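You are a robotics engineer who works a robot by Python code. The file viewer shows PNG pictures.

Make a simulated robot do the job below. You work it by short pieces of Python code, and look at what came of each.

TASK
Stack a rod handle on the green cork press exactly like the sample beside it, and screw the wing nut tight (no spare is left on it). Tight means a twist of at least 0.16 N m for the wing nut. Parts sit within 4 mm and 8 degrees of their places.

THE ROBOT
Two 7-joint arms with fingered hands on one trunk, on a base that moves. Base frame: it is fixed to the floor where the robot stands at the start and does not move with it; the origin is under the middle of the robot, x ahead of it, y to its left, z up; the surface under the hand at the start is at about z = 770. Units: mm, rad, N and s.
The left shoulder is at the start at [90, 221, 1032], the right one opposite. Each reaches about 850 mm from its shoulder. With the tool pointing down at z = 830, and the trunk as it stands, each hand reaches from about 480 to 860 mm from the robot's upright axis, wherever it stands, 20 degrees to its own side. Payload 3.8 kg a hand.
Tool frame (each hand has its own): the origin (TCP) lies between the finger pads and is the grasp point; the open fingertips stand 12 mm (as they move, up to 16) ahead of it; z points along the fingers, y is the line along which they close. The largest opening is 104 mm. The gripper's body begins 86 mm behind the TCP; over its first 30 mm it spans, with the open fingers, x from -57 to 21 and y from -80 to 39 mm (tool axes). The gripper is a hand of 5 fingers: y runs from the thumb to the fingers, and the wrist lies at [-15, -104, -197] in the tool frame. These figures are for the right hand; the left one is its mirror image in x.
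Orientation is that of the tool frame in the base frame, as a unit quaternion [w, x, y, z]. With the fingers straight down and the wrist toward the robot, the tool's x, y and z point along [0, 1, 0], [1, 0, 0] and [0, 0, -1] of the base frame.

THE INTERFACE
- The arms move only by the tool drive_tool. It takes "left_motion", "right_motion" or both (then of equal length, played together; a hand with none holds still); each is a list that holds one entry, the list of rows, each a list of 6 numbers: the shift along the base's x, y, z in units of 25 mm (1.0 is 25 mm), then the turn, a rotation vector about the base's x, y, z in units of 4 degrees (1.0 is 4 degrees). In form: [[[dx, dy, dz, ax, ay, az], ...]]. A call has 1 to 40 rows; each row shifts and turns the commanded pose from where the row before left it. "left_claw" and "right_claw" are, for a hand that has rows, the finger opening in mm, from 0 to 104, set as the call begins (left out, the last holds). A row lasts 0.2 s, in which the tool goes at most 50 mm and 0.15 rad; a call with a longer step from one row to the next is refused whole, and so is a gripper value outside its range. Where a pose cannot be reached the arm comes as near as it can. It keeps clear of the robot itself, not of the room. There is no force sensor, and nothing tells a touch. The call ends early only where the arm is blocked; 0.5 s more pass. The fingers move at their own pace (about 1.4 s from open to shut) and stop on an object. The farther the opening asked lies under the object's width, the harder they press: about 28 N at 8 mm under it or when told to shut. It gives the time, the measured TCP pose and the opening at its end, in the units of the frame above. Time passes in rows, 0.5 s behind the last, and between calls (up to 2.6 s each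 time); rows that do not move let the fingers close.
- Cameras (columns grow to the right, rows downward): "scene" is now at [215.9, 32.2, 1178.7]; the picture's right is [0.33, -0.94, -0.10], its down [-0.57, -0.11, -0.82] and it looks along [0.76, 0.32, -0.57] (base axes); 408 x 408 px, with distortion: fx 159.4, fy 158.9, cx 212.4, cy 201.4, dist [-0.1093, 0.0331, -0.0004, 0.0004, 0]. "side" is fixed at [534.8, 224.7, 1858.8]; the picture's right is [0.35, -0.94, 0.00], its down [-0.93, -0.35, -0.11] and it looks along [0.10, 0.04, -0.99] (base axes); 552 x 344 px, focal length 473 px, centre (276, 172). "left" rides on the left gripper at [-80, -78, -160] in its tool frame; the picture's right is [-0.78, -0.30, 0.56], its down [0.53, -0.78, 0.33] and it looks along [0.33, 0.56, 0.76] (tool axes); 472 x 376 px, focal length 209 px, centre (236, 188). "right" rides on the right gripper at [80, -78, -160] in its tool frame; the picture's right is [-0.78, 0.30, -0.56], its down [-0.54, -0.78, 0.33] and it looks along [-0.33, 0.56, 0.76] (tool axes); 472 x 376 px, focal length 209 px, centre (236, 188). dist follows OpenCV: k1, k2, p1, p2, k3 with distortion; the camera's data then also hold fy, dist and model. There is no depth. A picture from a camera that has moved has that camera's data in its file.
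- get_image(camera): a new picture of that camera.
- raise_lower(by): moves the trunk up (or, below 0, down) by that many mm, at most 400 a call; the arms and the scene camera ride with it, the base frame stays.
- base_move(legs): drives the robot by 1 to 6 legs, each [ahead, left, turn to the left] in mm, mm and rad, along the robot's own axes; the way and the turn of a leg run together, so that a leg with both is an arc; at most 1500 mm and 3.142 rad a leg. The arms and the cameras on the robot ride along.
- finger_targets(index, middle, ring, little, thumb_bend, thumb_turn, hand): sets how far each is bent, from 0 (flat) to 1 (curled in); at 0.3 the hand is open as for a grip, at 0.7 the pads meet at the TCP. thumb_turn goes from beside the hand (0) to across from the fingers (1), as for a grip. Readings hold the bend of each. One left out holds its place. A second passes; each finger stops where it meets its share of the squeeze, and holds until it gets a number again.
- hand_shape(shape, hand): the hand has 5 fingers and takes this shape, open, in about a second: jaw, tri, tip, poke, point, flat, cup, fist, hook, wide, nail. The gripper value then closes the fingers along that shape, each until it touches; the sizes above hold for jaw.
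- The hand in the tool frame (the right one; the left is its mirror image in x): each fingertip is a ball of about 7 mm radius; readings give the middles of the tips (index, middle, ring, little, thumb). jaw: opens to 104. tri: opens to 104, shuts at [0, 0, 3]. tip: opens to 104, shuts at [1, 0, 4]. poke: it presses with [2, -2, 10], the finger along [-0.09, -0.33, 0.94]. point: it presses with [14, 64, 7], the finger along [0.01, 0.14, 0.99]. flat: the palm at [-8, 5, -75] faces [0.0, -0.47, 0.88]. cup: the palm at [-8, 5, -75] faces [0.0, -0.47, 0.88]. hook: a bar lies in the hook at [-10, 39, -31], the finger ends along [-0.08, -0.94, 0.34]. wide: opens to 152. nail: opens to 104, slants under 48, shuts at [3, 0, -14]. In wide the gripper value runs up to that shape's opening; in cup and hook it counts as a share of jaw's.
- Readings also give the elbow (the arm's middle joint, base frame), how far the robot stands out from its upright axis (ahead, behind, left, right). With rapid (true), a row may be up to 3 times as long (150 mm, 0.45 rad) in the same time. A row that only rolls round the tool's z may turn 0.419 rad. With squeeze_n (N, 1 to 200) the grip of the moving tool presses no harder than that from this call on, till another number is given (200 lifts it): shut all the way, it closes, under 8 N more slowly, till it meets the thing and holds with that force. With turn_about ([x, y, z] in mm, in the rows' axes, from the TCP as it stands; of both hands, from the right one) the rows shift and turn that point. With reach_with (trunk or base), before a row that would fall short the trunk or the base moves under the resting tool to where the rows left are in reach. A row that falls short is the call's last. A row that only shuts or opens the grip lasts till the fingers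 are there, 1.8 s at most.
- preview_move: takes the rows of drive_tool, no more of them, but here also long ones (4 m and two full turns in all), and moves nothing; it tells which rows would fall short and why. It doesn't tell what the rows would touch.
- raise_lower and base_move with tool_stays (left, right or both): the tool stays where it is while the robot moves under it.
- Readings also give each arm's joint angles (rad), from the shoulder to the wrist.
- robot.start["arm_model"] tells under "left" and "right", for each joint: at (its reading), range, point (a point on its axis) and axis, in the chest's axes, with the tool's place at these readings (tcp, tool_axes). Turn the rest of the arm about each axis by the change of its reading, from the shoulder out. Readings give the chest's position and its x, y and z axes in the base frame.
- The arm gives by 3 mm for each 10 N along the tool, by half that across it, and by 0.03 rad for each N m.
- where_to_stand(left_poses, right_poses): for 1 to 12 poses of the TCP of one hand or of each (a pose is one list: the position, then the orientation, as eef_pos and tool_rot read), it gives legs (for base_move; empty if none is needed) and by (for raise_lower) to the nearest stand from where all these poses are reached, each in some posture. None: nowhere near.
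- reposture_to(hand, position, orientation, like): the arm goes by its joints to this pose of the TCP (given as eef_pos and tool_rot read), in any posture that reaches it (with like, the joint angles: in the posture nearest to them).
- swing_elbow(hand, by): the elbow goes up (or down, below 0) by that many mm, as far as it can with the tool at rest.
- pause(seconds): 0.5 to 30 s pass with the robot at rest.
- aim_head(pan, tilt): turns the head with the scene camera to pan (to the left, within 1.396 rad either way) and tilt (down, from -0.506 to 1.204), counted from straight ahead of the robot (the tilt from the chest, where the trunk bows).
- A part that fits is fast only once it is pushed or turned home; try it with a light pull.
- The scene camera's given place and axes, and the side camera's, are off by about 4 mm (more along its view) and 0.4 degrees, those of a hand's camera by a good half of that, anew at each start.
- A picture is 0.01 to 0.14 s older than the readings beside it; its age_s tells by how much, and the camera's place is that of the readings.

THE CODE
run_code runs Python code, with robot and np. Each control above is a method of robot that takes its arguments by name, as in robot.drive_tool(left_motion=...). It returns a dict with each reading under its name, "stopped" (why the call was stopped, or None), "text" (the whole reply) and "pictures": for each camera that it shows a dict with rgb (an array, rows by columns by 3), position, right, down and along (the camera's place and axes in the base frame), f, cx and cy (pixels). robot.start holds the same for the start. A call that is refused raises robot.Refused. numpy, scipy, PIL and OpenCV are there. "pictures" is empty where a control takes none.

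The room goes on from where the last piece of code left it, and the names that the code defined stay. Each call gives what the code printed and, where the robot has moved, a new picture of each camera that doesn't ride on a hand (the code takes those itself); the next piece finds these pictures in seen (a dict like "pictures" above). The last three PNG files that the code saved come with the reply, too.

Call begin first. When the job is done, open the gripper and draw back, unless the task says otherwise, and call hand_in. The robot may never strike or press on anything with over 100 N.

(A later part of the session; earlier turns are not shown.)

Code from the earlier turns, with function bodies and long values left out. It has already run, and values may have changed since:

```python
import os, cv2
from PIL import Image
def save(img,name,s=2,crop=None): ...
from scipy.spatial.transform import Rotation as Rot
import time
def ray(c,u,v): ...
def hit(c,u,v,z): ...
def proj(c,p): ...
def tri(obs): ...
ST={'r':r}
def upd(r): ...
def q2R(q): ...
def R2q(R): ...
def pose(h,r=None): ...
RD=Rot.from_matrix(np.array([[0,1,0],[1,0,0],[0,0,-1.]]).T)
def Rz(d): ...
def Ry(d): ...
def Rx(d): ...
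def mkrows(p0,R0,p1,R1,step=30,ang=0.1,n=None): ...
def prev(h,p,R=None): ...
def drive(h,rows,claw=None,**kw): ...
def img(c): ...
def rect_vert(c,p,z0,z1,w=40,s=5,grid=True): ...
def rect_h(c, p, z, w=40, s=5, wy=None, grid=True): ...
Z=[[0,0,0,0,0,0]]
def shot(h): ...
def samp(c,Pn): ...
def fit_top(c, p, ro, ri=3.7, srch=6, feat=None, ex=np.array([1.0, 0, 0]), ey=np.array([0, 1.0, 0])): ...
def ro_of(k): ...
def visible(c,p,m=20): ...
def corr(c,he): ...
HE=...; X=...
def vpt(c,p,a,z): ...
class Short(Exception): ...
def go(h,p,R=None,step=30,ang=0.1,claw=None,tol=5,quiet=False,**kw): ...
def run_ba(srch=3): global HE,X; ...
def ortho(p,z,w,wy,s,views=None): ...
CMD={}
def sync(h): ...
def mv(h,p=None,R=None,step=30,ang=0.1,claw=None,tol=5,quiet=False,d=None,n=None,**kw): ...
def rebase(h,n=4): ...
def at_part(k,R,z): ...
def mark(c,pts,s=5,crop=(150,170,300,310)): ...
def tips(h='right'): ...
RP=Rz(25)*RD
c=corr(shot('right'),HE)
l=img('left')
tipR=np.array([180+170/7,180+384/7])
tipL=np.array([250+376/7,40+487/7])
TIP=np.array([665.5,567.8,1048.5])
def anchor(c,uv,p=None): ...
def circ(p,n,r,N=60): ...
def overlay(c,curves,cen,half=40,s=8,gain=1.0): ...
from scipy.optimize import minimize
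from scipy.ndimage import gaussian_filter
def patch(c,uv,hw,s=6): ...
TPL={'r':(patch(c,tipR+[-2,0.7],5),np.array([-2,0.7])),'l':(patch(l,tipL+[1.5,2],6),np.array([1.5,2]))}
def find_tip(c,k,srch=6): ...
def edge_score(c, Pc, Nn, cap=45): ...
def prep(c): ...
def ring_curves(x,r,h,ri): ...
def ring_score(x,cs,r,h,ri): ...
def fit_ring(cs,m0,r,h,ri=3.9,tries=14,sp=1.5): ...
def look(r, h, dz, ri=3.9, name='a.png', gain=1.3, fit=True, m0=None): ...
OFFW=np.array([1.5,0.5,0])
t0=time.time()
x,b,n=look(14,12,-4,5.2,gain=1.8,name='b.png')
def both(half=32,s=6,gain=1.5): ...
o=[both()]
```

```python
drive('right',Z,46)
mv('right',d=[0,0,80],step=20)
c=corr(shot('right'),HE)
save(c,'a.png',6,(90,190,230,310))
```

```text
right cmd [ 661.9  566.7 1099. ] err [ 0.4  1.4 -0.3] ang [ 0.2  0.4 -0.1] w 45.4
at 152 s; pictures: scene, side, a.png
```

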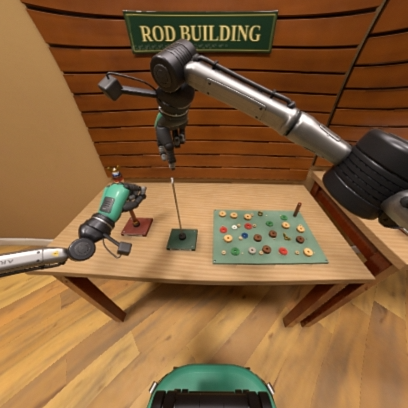

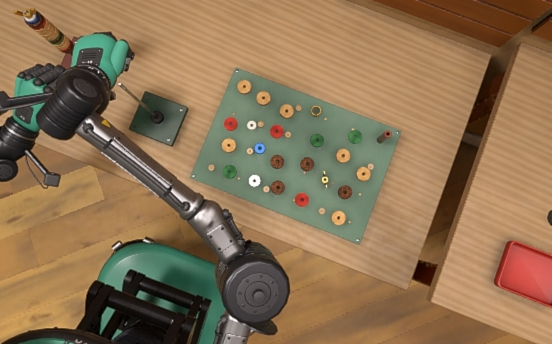

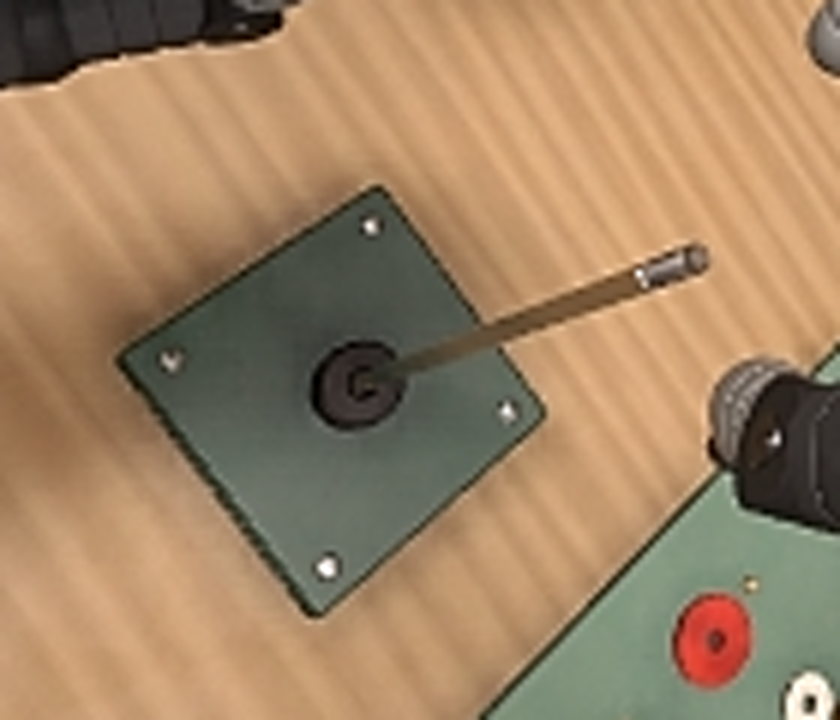

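```python
X['barrel']=np.array([798.4,65.2,847.5])
rebase('right',8)
RB=Rz(-20)*RD
mv('right',[665,450,1110],RP)
mv('right',[760,120,950],RB,claw=32)
mv('right',at_part('barrel',RB,880),RB)
c1=corr(shot('right'),HE)
mv('right',at_part('barrel',RB,862),RB,step=9)
c2=corr(shot('right'),HE)
Image.fromarray(np.hstack([mark(x,[X['barrel'],X['barrel']-[0,0,77]]+tips(),5,(160,170,290,300)) for x in (c1,c2)])).save('a.png')
```

```text
right cmd [ 665.  450. 1110.] err [-0.5 -0.3 -0.9] ang [-0.2 -0.   0.1] w 45.4
right cmd [760. 120. 950.] err [-1.2  0.3  0.1] ang [-0.1  0.1  0. ] w 31.7
right cmd [797.5  65.1 880. ] err [-1.1 -0.4 -0.3] ang [0.1 0.3 0.3] w 31.7
right cmd [797.5  65.1 862. ] err [-1.3 -1.5  1.6] ang [-0.1  0.1  0. ] w 31.7
at 159 s; pictures: scene, side, a.png
```

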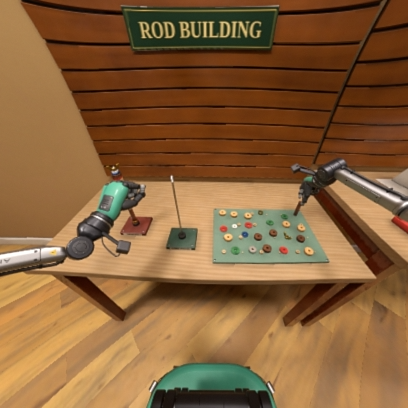

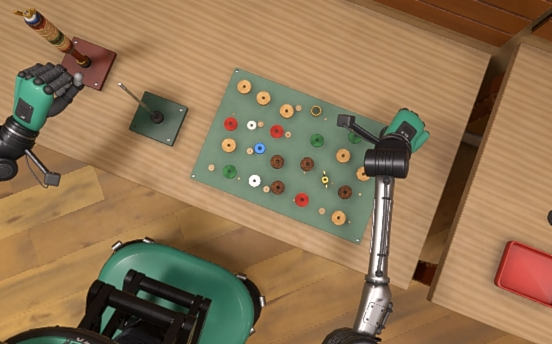

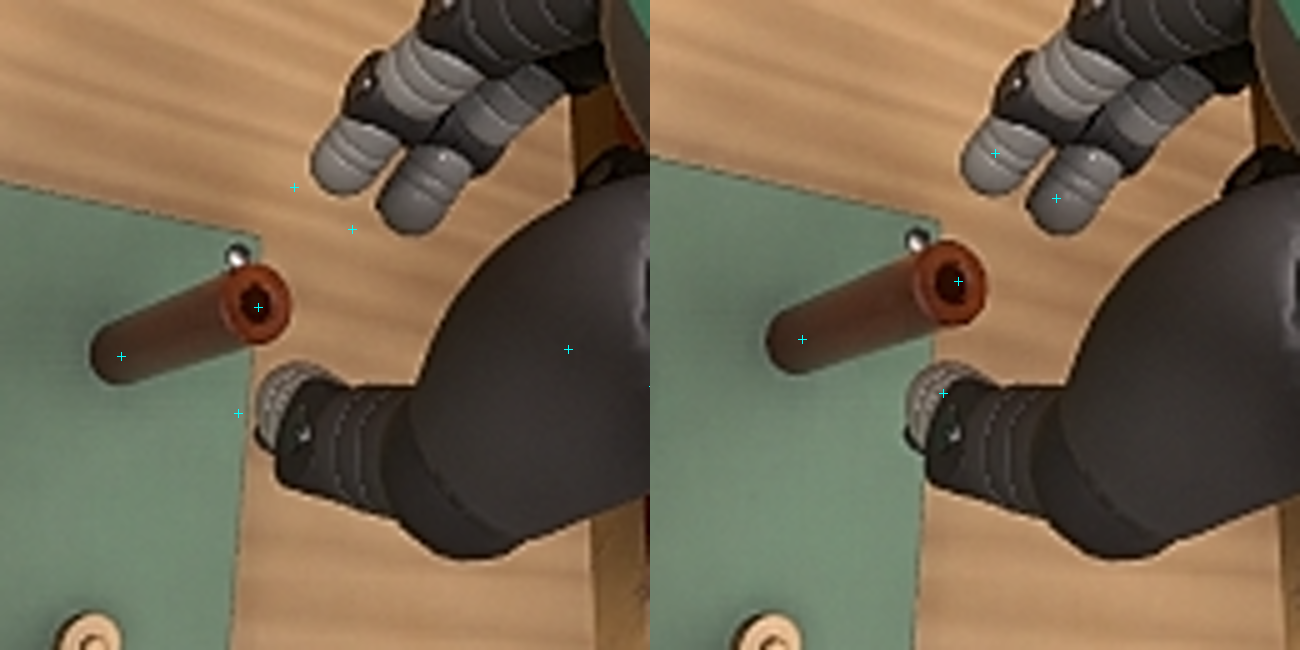

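```python
rebase('right',3)
def at_part(k,R,z): return np.r_[X[k][:2],z]-R.apply([0.2,1.6,0])
mv('right',at_part('barrel',RB,840),RB,step=6)
ca=corr(shot('right'),HE)
r=drive('right',Z,0,squeeze_n=7); print(r['right_width'],r['right_fingertips'])
r=drive('right',Z*2); print(r['right_width'],r['right_fingertips'])
cb=corr(shot('right'),HE)
mv('right',d=[0,0,16],step=4)
mv('right',d=[0,0,50],step=15)
cc=corr(shot('right'),HE); print(ST['r']['right_fingertips'])
Image.fromarray(np.hstack([mark(x,[],5,(170,180,270,290)) for x in (ca,cb,cc)])).save('a.png')
```

```text
right cmd [796.8  65.6 840. ] err [-0.3 -0.3 -0.7] ang [-0.   0.3  0. ] w 31.7
6.9 [[8.9, 12.1, 3.6], [-9.2, 10.7, 3.8], [-24.9, -7.1, -56.0], [-35.8, -7.9, -62.1], [0.2, -13.2, 3.7]]
8.2 [[8.9, 12.1, 3.6], [-9.2, 10.7, 3.8], [-25.2, -6.5, -63.3], [-36.0, -6.7, -69.3], [0.3, -11.3, 3.3]]
right cmd [796.8  65.6 856. ] err [ 2.1 -0.1 -1.2] ang [-0.1  0.1  0. ] w 8.6
right cmd [796.8  65.6 906. ] err [-0.   0.1  0.5] ang [-0.1  0.1  0. ] w 8.5
[[8.3, 11.9, 3.7], [-8.5, 11.0, 2.9], [-24.4, -5.4, -64.3], [-36.7, -5.1, -70.1], [0.3, -11.3, 3.3]]
at 164 s; pictures: scene, side, a.png
```

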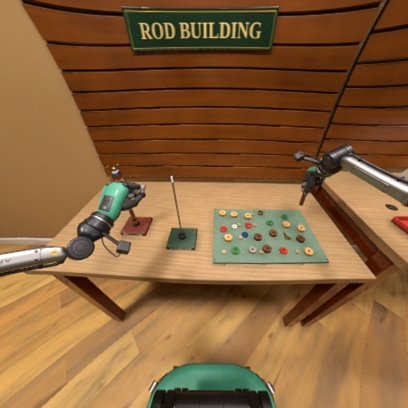

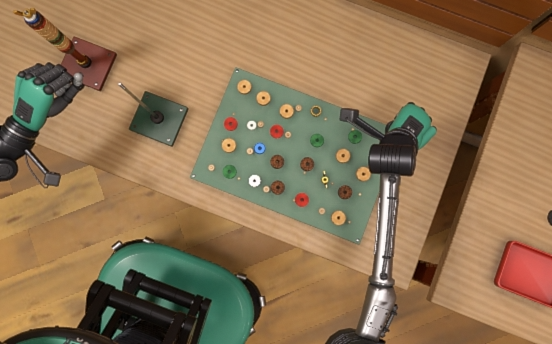

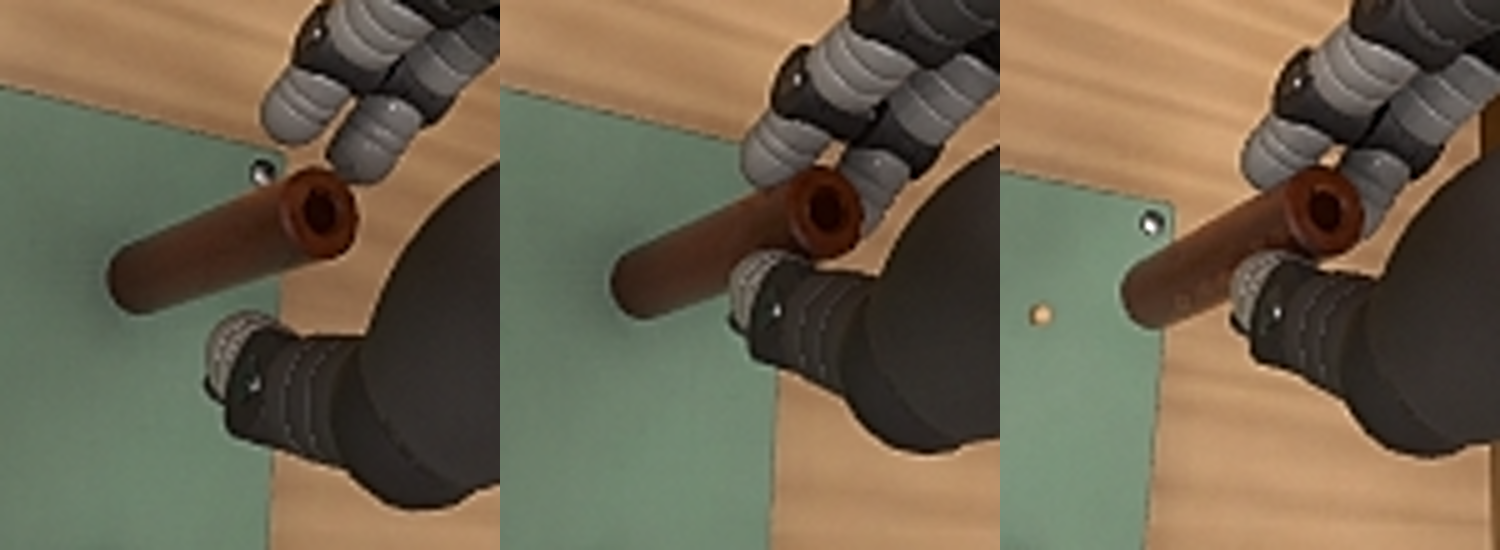

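```python
mv('right',[720,250,1080],Rz(0)*RD,step=25)
mv('right',[665,450,1160],RP,step=25)
mv('right',[663.5,567.3,1160],RP,step=20)
mv('right',[663.5,567.3,1140],RP,step=10)
c=corr(shot('right'),HE); l=img('left')
(ur,sr),(ul,sl)=find_tip(c,'r'),find_tip(l,'l'); print(sr,sl)
cA=anchor(c,ur); lA=anchor(l,ul)
Image.fromarray(np.hstack([mark(cA,[TIP,TIP+[0,0,21],TIP+[0,0,98]],6,(160,170,280,290)),mark(lA,[TIP,TIP+[0,0,21],TIP+[0,0,98]],6,(210,0,330,120))])).save('a.png')
Image.fromarray(np.hstack([rect_vert(x,TIP,1030,1160,20,7) for x in (cA,lA)])).save('b.png')
```

```text
right cmd [ 720.  250. 1080.] err [ 1.3 -0.2 -0.1] ang [ 0.1 -0.2 -0.2] w 8.1
right cmd [ 665.  450. 1160.] err [ 0.9 -0.2 -0.5] ang [ 0.2  0.  -0.1] w 8.1
right cmd [ 663.5  567.3 1160. ] err [1.2 1.2 0.1] ang [ 0.2  0.  -0.1] w 8.1
right cmd [ 663.5  567.3 1140. ] err [1.1 0.5 0. ] ang [ 0.3  0.1 -0.1] w 8.1
0.8843788504600525 0.9764407873153687
at 172 s; pictures: scene, side, a.png, b.png
```

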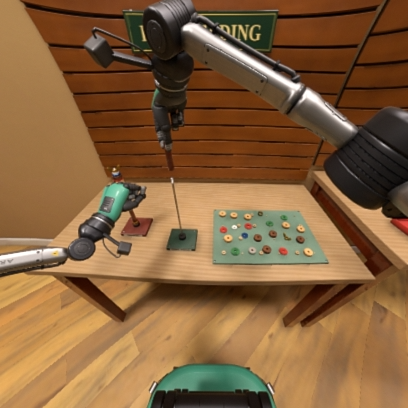

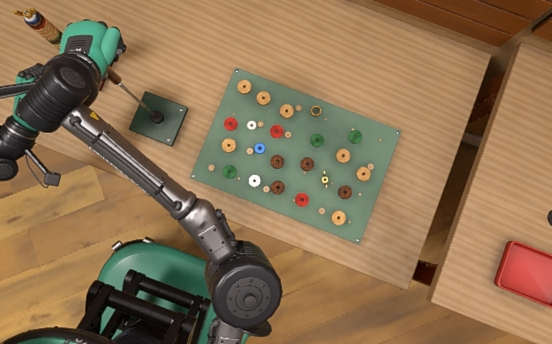

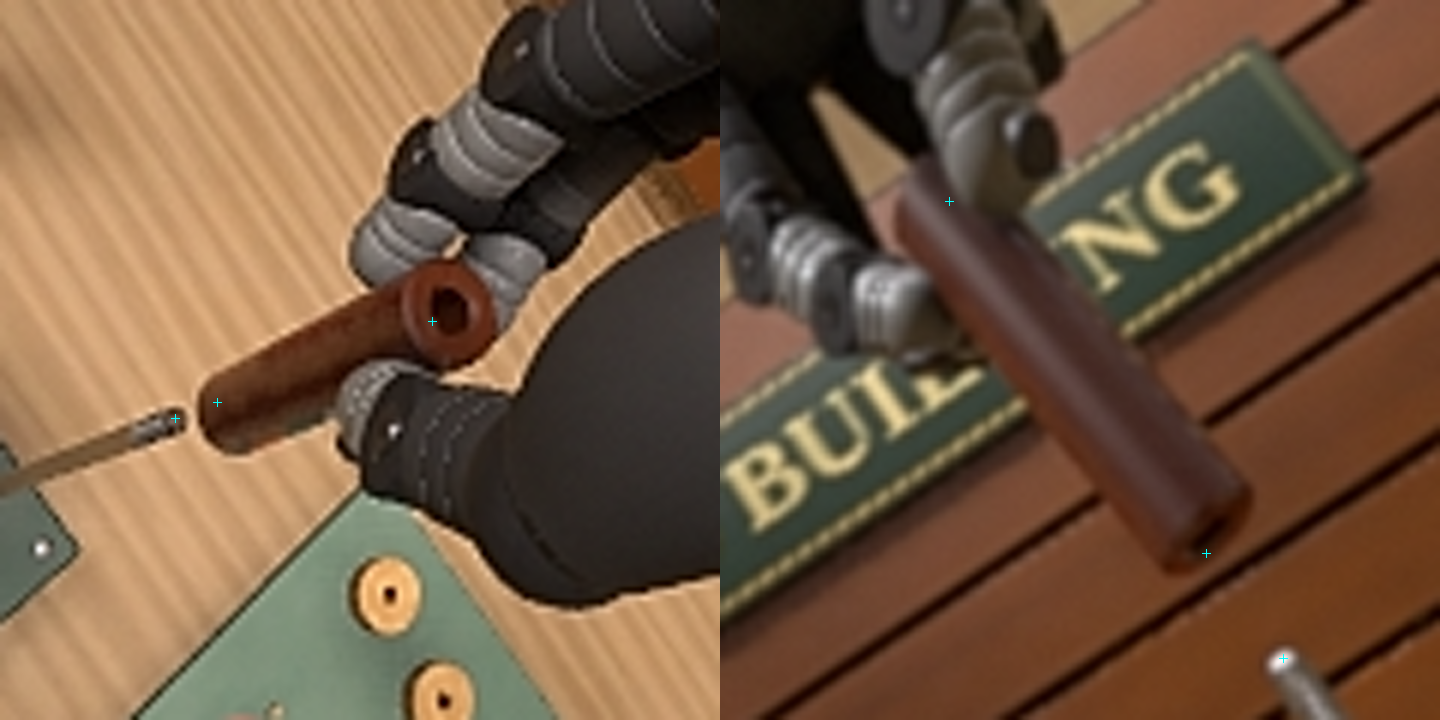

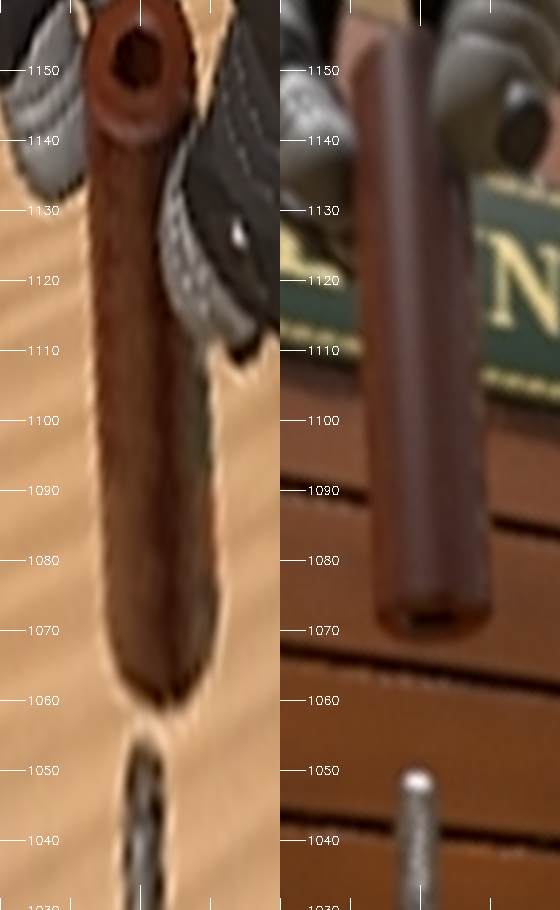

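```python
def lat_center(c,p,z0,z1,r,w=3.0):
    d=np.array([p[0],p[1]])-c['position'][:2]; d/=np.linalg.norm(d); e=np.array([d[1],-d[0],0])
    aa=np.arange(-r-w-3,r+w+3.001,0.1); zz=np.arange(z0,z1,0.5)
    pr=samp(c,np.array([p[0],p[1],0])+aa[None,:,None]*e+zz[:,None,None]*np.array([0,0,1.])).mean(0)
    g=np.linalg.norm(np.gradient(gaussian_filter(pr,(3,0)),axis=0),axis=1)
    ed=[]
    for sg in (-1,1):
        m=np.abs(aa-sg*r)<w; gg=g*m; i=gg.argmax(); k=(np.abs(aa-aa[i])<0.9); ed.append((aa[k]*g[k]**3).sum()/(g[k]**3).sum())
    return (ed[0]+ed[1])/2,(ed[1]-ed[0]),e
def anchor2(c,k,z0=1005,z1=1024):
    u,s=find_tip(c,k); cA=anchor(c,u) if s>0.65 else dict(c)
    a,wd,e=lat_center(cA,TIP,z0,z1,2.9,1.7)
    if 4.6<wd<6.8: cA['position']=cA['position']-a*e
    return cA,(round(s,2),round(a,2),round(wd,1))
for cc_,k in ((c,'r'),(l,'l')): print(anchor2(cc_,k)[1])
RP=Rz(60)*RD
mv('right',[663.5,567.3,1144],RP)
c=corr(shot('right'),HE); l=img('left')
cA,i1=anchor2(c,'r'); lA,i2=anchor2(l,'l'); print(i1,i2,cA['position']-c['position'])
for x in (cA,lA):
    print([np.round(lat_center(x,TIP,z,z+8,8,5)[:2],2) for z in (1080,1090,1100,1110,1120)],lat_center(x,TIP,1080,1090,8,5)[2])
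Image.fromarray(np.hstack([rect_vert(x,TIP,1000,1160,20,6) for x in (cA,lA)])).save('b.png')
```

```text
(0.88, np.float64(0.55), np.float64(5.8))
(0.98, np.float64(0.35), np.float64(4.9))
right cmd [ 663.5  567.3 1144. ] err [ 2.1 -0.6  0.1] ang [-0.  -0.1  0.2] w 9.0
(0.72, np.float64(0.82), np.float64(6.1)) (0.98, np.float64(0.43), np.float64(5.0)) [0.93856776 0.24826543 0.42287239]
[array([ 1.87, 16.72]), array([ 1.59, 16.69]), array([ 1.29, 16.85]), array([ 2.58, 20.07]), array([-2.3 , 10.72])] [ 0.26527251 -0.96417348  0.        ]
[array([-0.1 , 14.98]), array([ 0.67, 17.11]), array([ 2.83, 12.17]), array([ 2.02, 20.72]), array([-0.73, 21.93])] [-0.36871153 -0.92954387  0.        ]
at 174 s; pictures: scene, side, b.png
```

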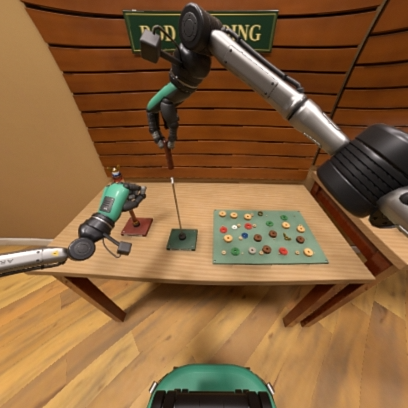

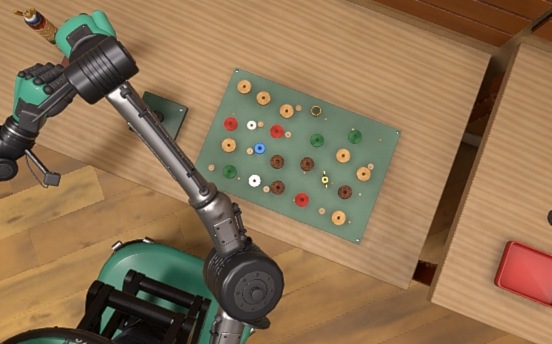

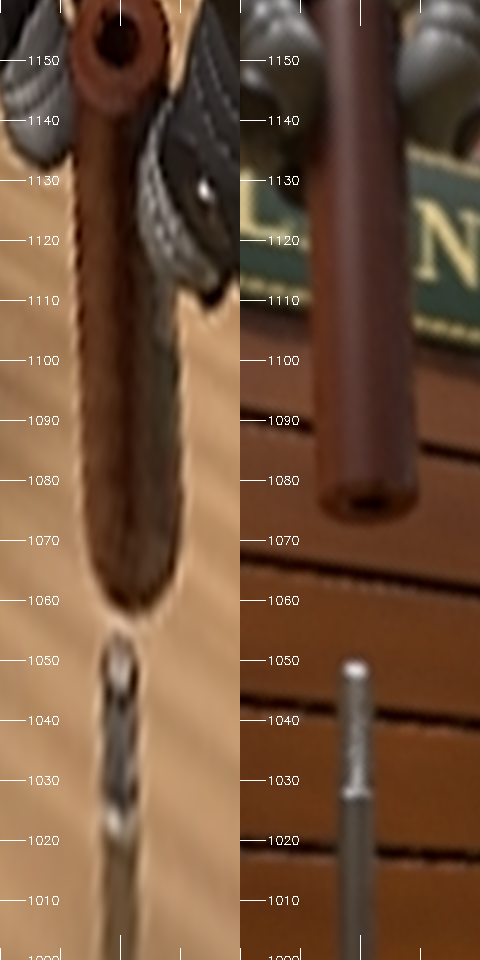

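```python
def anchor2(c,k,z0=1005,z1=1024):
    u,s=find_tip(c,k); cA=anchor(c,u) if s>0.6 else dict(c)
    a,wd,e=lat_center(cA,TIP,z0,z1,2.9,1.7)
    if k=='l': a=-0.3
    elif not 4.6<wd<6.8: a=0
    cA['position']=cA['position']-a*e
    return cA,(round(s,2),round(float(a),2),round(float(wd),1))
def align(b,n,gain=1.0,dz=0):
    p,R=CMD['right']; n=np.array(n,float)/np.linalg.norm(n)
    dR=Rot.from_rotvec(np.cross(n,[0,0,1.])*gain)
    tgt=np.array([TIP[0],TIP[1],b[2]+dz])
    return mv('right',tgt+dR.apply(p-b),dR*R,step=10)
align(TIP+[0.04,-2.17,27],[-1.1,2.4,77],dz=-6)
def pair():
    c=corr(shot('right'),HE); l=img('left')
    cA,i1=anchor2(c,'r'); lA,i2=anchor2(l,'l'); print(i1,i2,(cA['position']-c['position']).round(1),(lA['position']-l['position']).round(1))
    ST['cA'],ST['lA']=cA,lA
    return cA,lA
def vlines(o,w,s,rs=(3,8.2)):
    for r_ in rs:
        for sg in (-1,1): o[::6,int((w+sg*r_)*s)]=(0,255,255)
    return o
cA,lA=pair()
Image.fromarray(np.hstack([vlines(rect_vert(x,TIP,1020,1160,20,7),20,7) for x in (cA,lA)])).save('b.png')
```

```text
right cmd [ 664.4  567.3 1138. ] err [ 0.5  0.1 -0.2] ang [-0.2 -0.1  0.2] w 9.0
(0.7, 0.57, 5.6) (0.97, -0.3, 4.9) [3.6 0.2 1.5] [-0.8 -2.4 -0.6]
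at 174 s; pictures: scene, side, b.png
```

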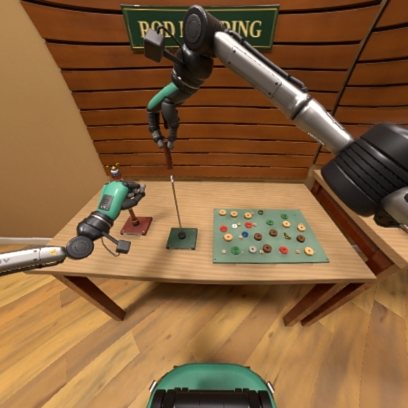

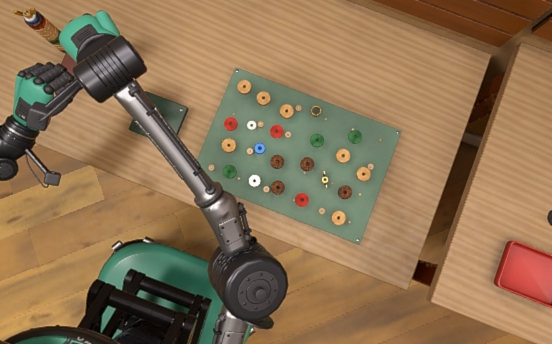

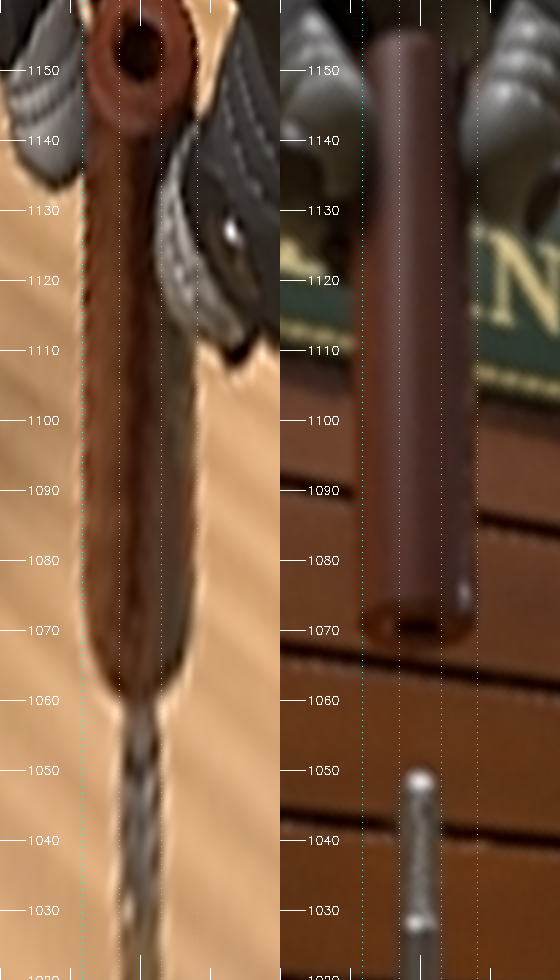

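```python
def lview(z0=1020,z1=1140,w=22,s=5):
    l=img('left'); l=dict(l); l['position']=l['position']+LSH
    return rect_vert(l,TIP,z0,z1,w,s)
LSH=np.array([-0.8,-2.4,-0.6])
mv('right',d=[-0.3,-0.1,-19],step=6); o=[lview()]
mv('right',d=[0,0,-8],step=2); o.append(lview())
Image.fromarray(np.hstack(o)).save('a.png')
```

```text
right cmd [ 664.1  567.2 1119. ] err [ 1.8  0.6 -0.6] ang [-0.  -0.1  0.2] w 9.0
right cmd [ 664.1  567.2 1111. ] err [ 0.1  0.5 -0.6] ang [-0.  -0.1  0.2] w 9.0
at 177 s; pictures: scene, side, a.png
```

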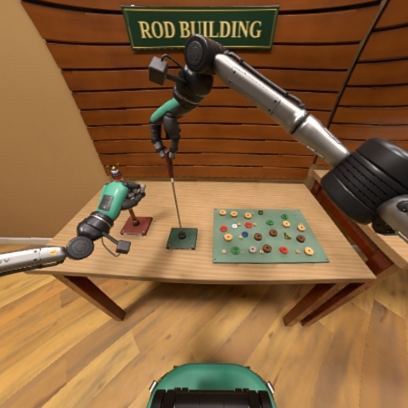

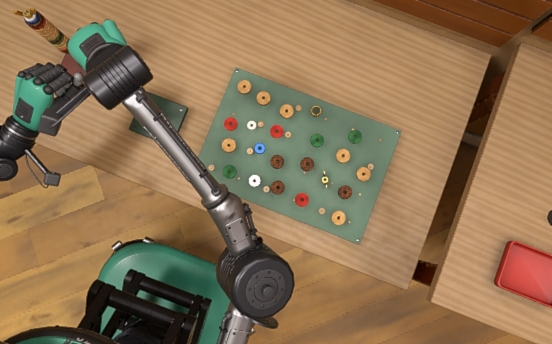

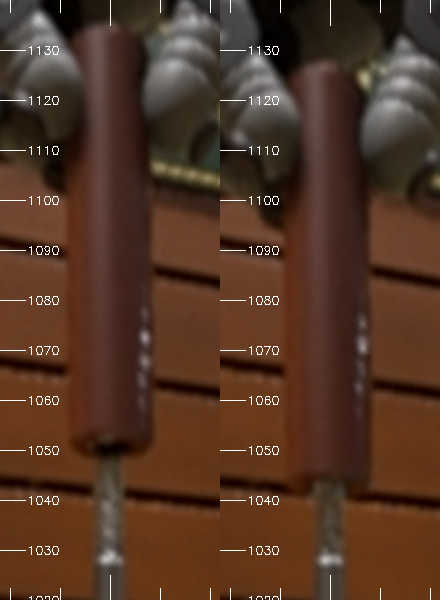

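```python
mv('right',d=[0,0,-30],step=4); o=[lview(970,1120)]
mv('right',d=[0,0,-50],step=5); o.append(lview(970,1120))
Image.fromarray(np.hstack(o)).save('a.png'); save(img('right'),'b.png',2)
```

```text
right cmd [ 664.1  567.2 1081. ] err [ 0.3 -0.2 -1.1] ang [ 0.1 -0.   0.1] w 6.8
right cmd [ 664.1  567.2 1031. ] err [ 1.9  0.1 -1.3] ang [-0.1 -0.2  0.3] w 8.0
at 181 s; pictures: scene, side, a.png, b.png
```

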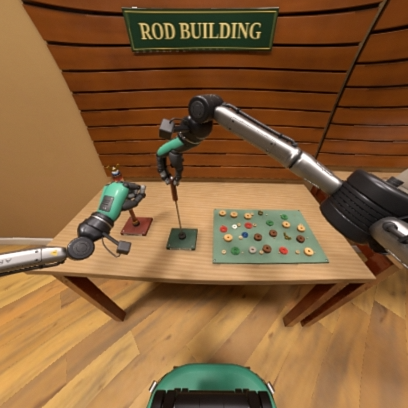

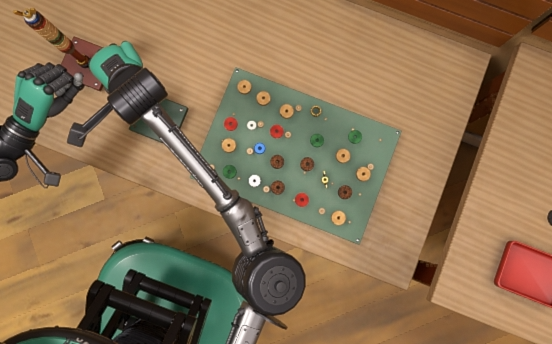

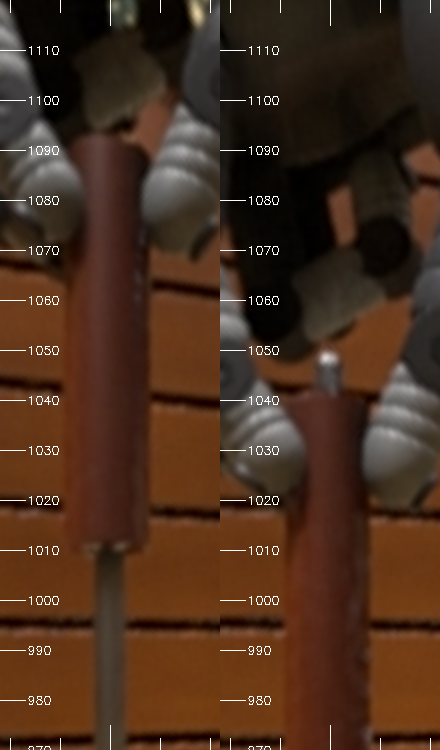

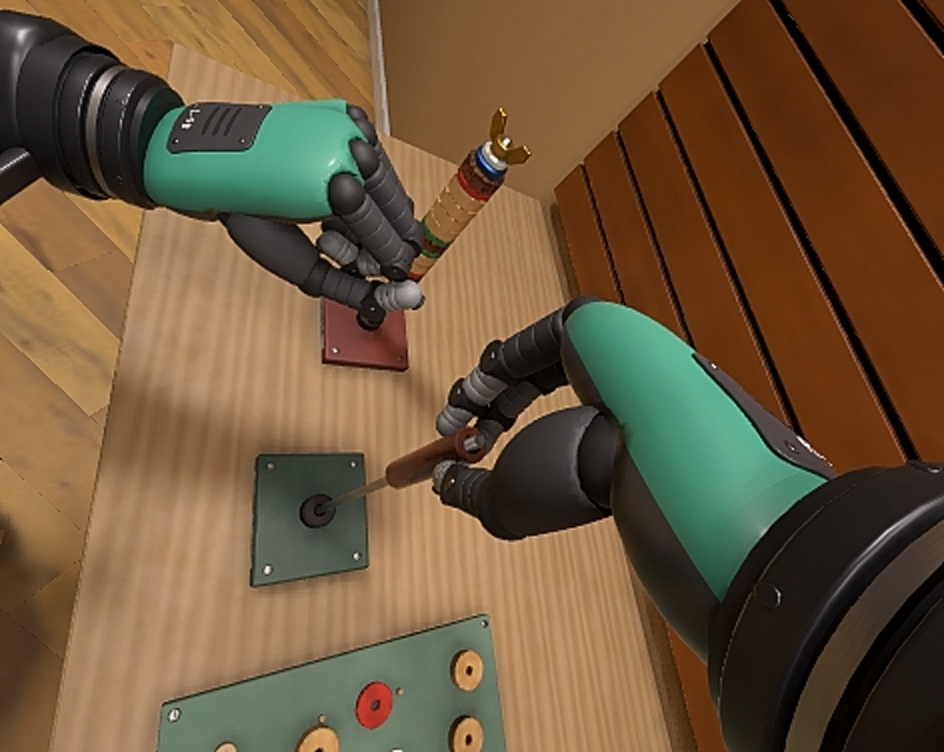

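```python
mv('right',d=[0,0,-15],step=5)
drive('right',Z,36)
mv('right',d=[0,0,85],step=20)
RP=Rz(60)*RD
mv('right',[665,567,1102],RP)
c=corr(shot('right'),HE); save(c,'b.png',5,(100,190,250,310))
TPL['r60']=c
mv('right',[665,440,1110],Rz(30)*RD)
mv('right',[760,260,950],Rx(32)*RD)
upd(robot.hand_shape(shape='tip',hand='right'))
RG=Rx(32)*RD
def at_tip(p,R,off=(0.8,0.3,3.5)): return np.array(p,float)-R.apply(off)
mv('right',at_tip([806.7,228.7,840],RG),RG,claw=36)
c1=corr(shot('right'),HE); rebase('right',3)
a1=mark(c1,[X['gold']]+tips(),5,(160,170,290,300))
mv('right',at_tip([806.7,228.7,800],RG),RG,step=12)
c2=corr(shot('right'),HE); print(ST['r']['right_fingertips'])
Image.fromarray(np.hstack([a1,mark(c2,[X['gold']]+tips(),5,(160,170,290,300))])).save('a.png')
```

```text
right cmd [ 664.1  567.2 1016. ] err [-0.   0.1 -0.8] ang [-0.1 -0.2  0.3] w 8.0
right cmd [ 664.1  567.2 1101. ] err [-0.   0.4 -0.8] ang [-0.1 -0.2  0.3] w 36.9
right cmd [ 665.  567. 1102.] err [ 1.5  0.2 -3. ] ang [ 0.2 -0.3  0.1] w 36.9
right cmd [ 665.  440. 1110.] err [ 0.3 -0.5 -0.5] ang [-0.2 -0.1 -0. ] w 37.0
right cmd [760. 260. 950.] err [ 1.2 -1.2 -0.8] ang [ 0.1 -0.1  0.1] w 37.0
right cmd [806.4 226.2 842.5] err [ 1.8 -0.3 -1.1] ang [ 0.1 -0.1  0.2] w 37.3
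right cmd [806.4 226.2 802.5] err [ 0.8  0.6 -1.2] ang [ 0.  -0.2  0.2] w 35.7
[[-0.2, 25.3, 3.1], [-8.8, -3.4, -47.5], [-25.4, -6.6, -54.3], [-36.7, -7.6, -61.9], [-0.3, -26.3, 2.8]]
at 193 s; pictures: scene, side, b.png, a.png
```

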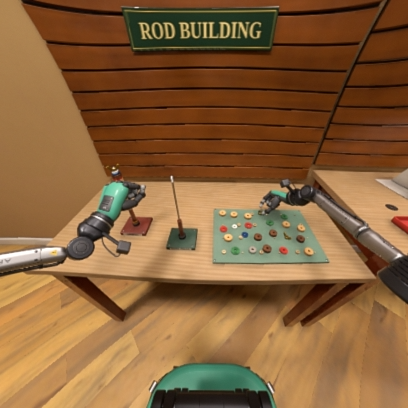

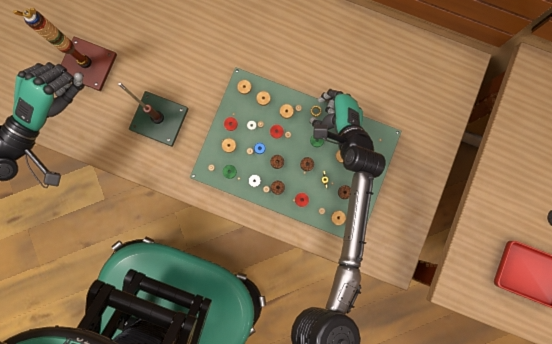

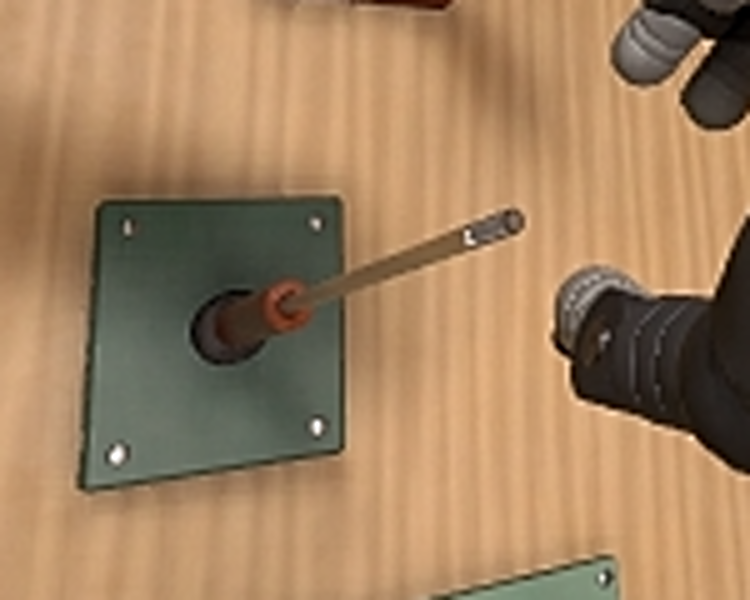

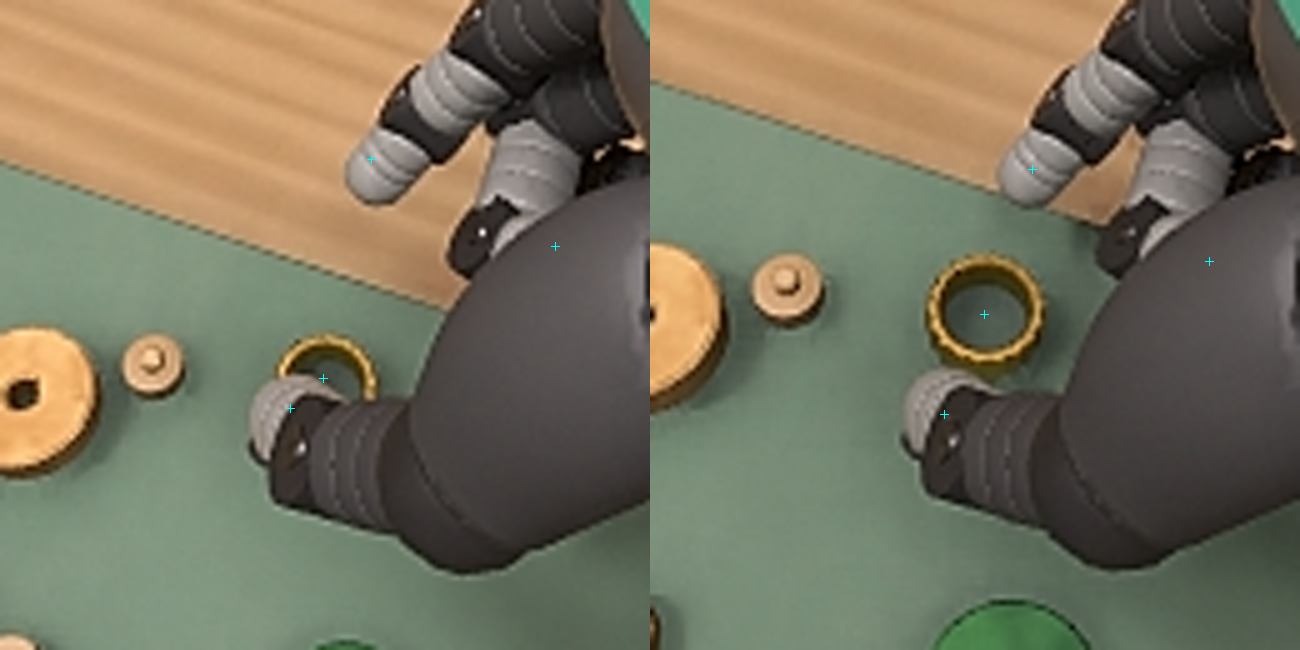

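```python
rebase('right',2)
mv('right',at_tip([807.2,228.6,778.3],RG,(0.5,0.3,3.5)),RG,step=6)
ca=corr(shot('right'),HE); p,R=CMD['right']
aa=mark(ca,[X['gold'],p+R.apply([0.5,0.3,3.5])],5,(190,180,290,290))
Image.fromarray(aa).save('a.png'); print(hit(ca,*proj(ca,X['gold']),782))
Image.fromarray(rect_h(ca,X['gold'],778,32,10)).save('b.png')
```

```text
right cmd [806.9 226.3 781. ] err [-0.8  0.2  2.2] ang [ 0.   0.3 -0.5] w 35.9
[806.70858133 228.69929533 782.        ]
at 195 s; pictures: scene, side, a.png, b.png
```

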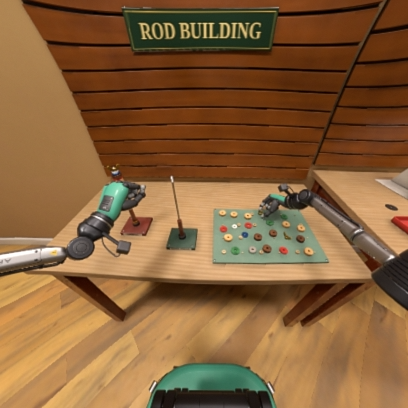

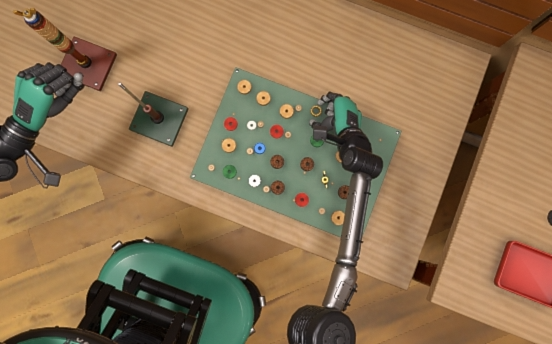

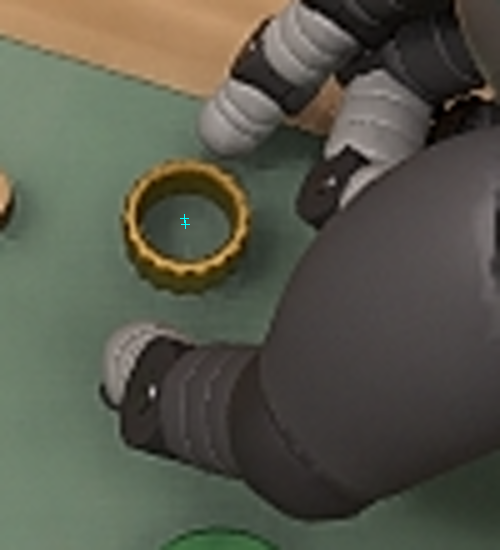

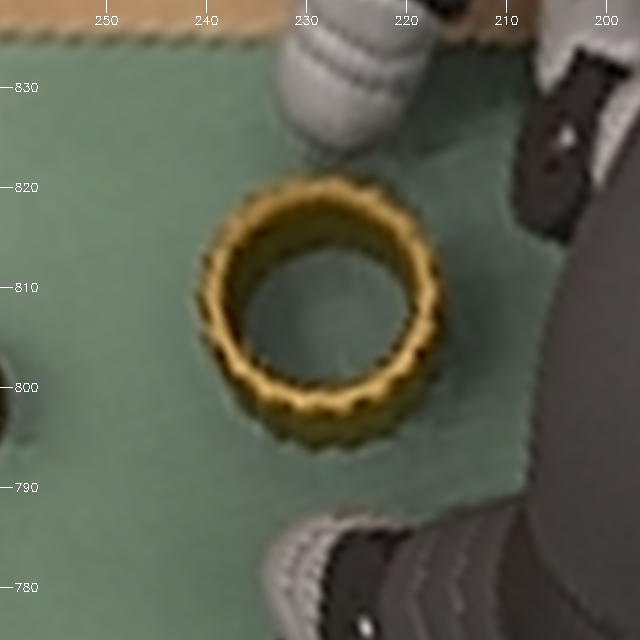

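```python
mv('right',d=[0.3,1.2,0.8])
r=drive('right',Z,0,squeeze_n=6); print(r['right_width'],r['right_fingertips'])
r=drive('right',Z*2); print(r['right_width'],r['right_fingertips'])
cb=corr(shot('right'),HE)
mv('right',d=[0,0,16],step=5)
mv('right',d=[0,0,50],step=15)
cc=corr(shot('right'),HE); print(ST['r']['right_fingertips'])
Image.fromarray(np.hstack([mark(x,[],6,(190,180,290,290)) for x in (cb,cc)])).save('a.png')
```

```text
right cmd [807.2 227.5 781.8] err [-1.1 -0.6  1.4] ang [ 0.   0.4 -0.3] w 35.9
22.7 [[-0.2, 18.9, 3.8], [-8.8, -3.4, -47.5], [-25.4, -6.6, -54.3], [-36.7, -7.6, -61.9], [-0.1, -19.0, 2.4]]
19.6 [[1.2, 16.5, 4.4], [-8.7, -3.5, -53.8], [-25.4, -6.5, -59.9], [-36.2, -6.9, -66.4], [0.9, -17.3, 3.2]]
right cmd [807.2 227.5 797.8] err [-0.7 -0.1 -0.2] ang [ 0.1  0.4 -0.5] w 18.8
right cmd [807.2 227.5 847.8] err [-0.8 -0.   0.6] ang [-0.1  0.4 -0.4] w 19.0
[[0.6, 17.1, 3.8], [-8.3, -2.8, -53.6], [-25.4, -5.9, -60.9], [-35.9, -7.3, -66.9], [0.0, -17.9, 3.0]]
at 199 s; pictures: scene, side, a.png
```

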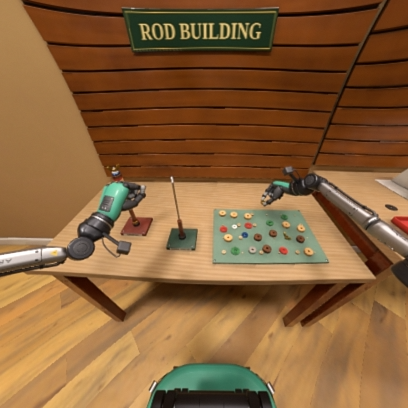

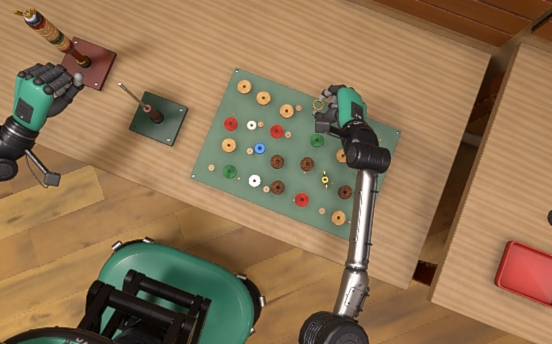

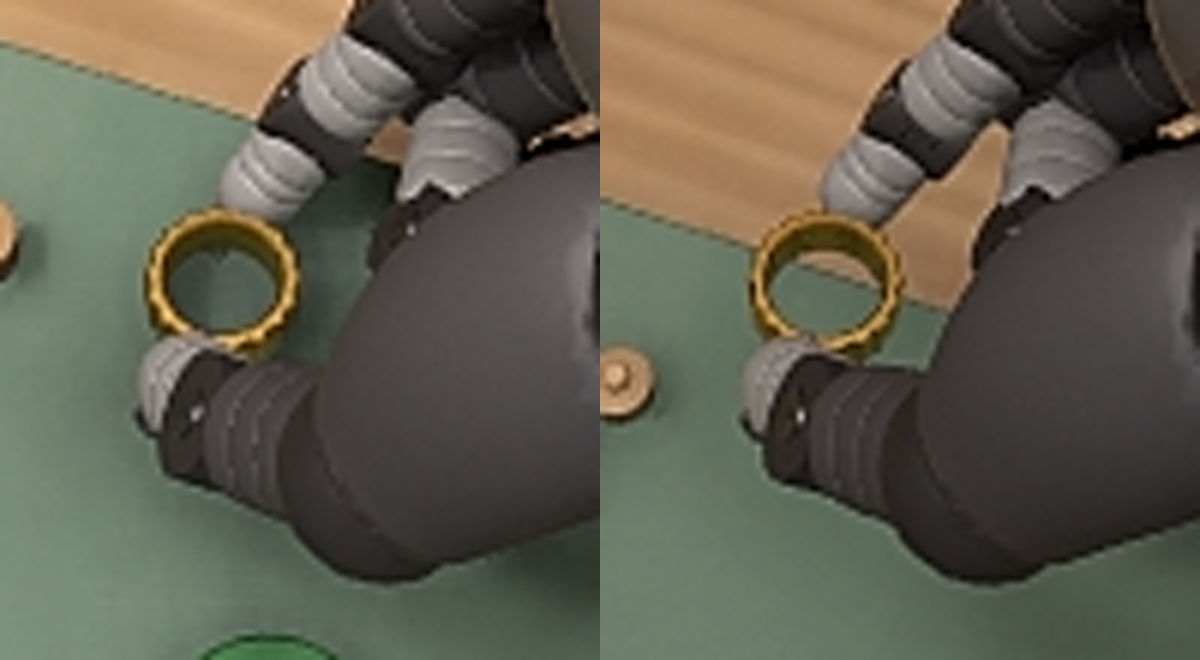

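```python
RG2=Rz(30)*RG
mv('right',[740,330,1020],Rz(15)*RG,step=25)
mv('right',at_tip([665,470,1085],RG2),RG2,step=25)
mv('right',at_tip([665,567.5,1085],RG2),RG2,step=20)
mv('right',at_tip([665,567.5,1070],RG2),RG2,step=20)
c=corr(shot('right'),HE); l=img('left'); lA,_=anchor2(l,'l')
p,R=CMD['right']; m0=p+R.apply([0.5,0,3.5])+[0,0,-2]
x,s=fit_ring([c,lA],m0,11.7,12,9.3); n,t,b=ring_curves(x,11.7,12,9.3); print(x,s,b-TIP)
cur=[circ(t,n,11.7),circ(b,n,11.7),circ(t,n,9.3,30),TIP]
Image.fromarray(np.hstack([overlay(c,cur,x[:3],25,12),overlay(lA,cur,x[:3]-[0,0,8],25,12,1.4)])).save('a.png')
prev('right',p-[0,0,215],R)
```

```text
right cmd [ 740.  330. 1020.] err [-0.6  0.1  0.6] ang [-0.1 -0.1 -0.2] w 19.0
right cmd [ 666.   467.7 1087.5] err [-1.1  1.4 -2. ] ang [-0.   0.1 -0.3] w 19.0
right cmd [ 666.   565.2 1087.5] err [-0.8 -1.1 -0.9] ang [-0.   0.1 -0.3] w 17.9
right cmd [ 666.   565.2 1072.5] err [-0.3  0.2 -0.4] ang [-0.1  0.2 -0.4] w 20.2
[ 664.12499481  563.87570452 1070.76581873  -21.87465374   15.01153675] 8267.579384893523 [ 0.7035515  -5.3507103  16.82110176]
every row is in reach
right fingertips at the last pose, as now bent (base frame): [[679.0, 576.0, 854.0], [681.0, 533.0, 899.0], [687.0, 516.0, 896.0], [692.0, 505.0, 895.0], [649.0, 558.0, 855.0]]
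at 206 s; pictures: scene, side, a.png
```

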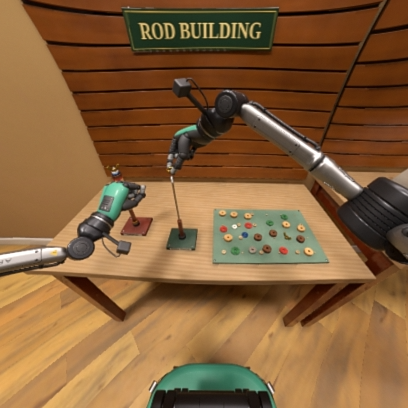

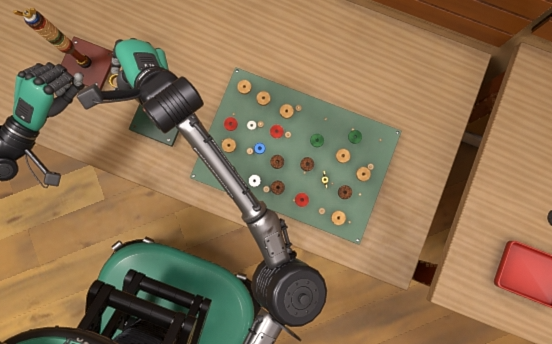

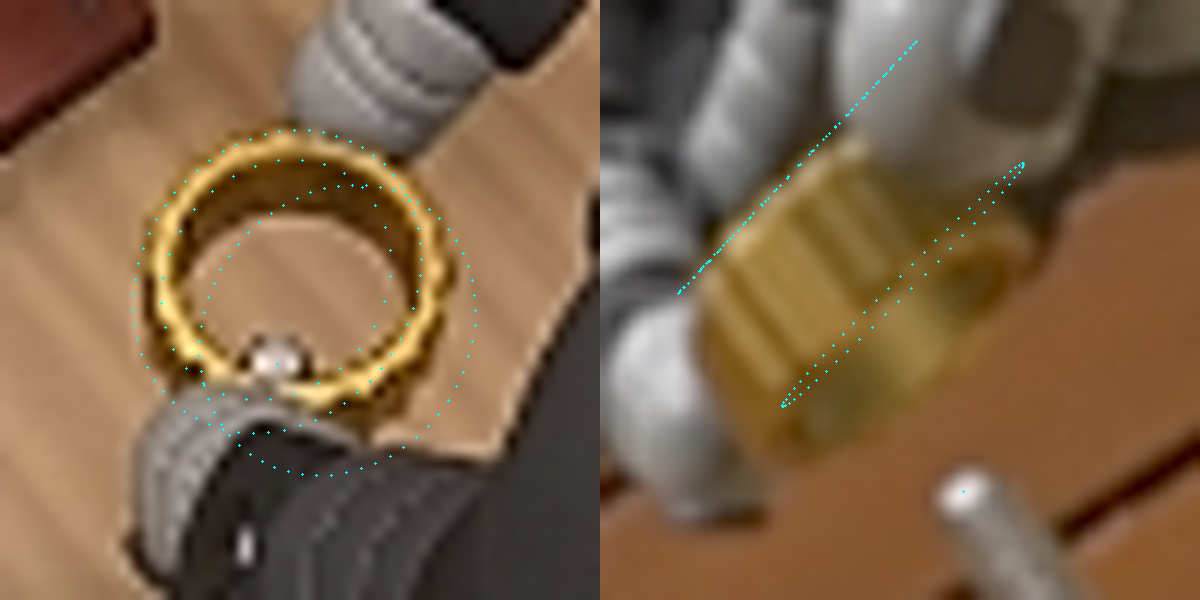

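```python
def ovpx(c,cen,half,s,u,v):
    u0,v0=(proj(c,cen)-half).astype(int); return np.array([max(u0,0)+u/s,max(v0,0)+v/s])
tR=ovpx(c,x[:3],25,12,298,268); bR=ovpx(c,x[:3],25,12,293,322); bL=ovpx(lA,x[:3]-[0,0,8],25,12,307,345)
tipr=ovpx(c,x[:3],25,12,276,358); cA=anchor(c,tipr); print(cA['position']-c['position'])
b,e=tri([(cA,*bR),(lA,*bL)]); t=hit(cA,*tR,b[2]+12); n=(t-b)/np.linalg.norm(t-b); print(b-TIP,e,np.degrees(n[:2]))
cur=[circ(t,n,11.7),circ(b,n,11.7),circ(t,n,9.3,30),circ(b,n,9.3,30),TIP]
Image.fromarray(np.hstack([overlay(cA,cur,x[:3],25,12),overlay(lA,cur,x[:3]-[0,0,8],25,12,1.4)])).save('a.png')
```

```text
[-0.24336424 -0.4989356  -0.21082126]
[-0.54282341 -2.45012283 12.19375455] [array([0.2, 0.3]), array([-0.4,  0.1])] [-1.33152707 -0.65142389]
at 206 s; pictures: a.png
```

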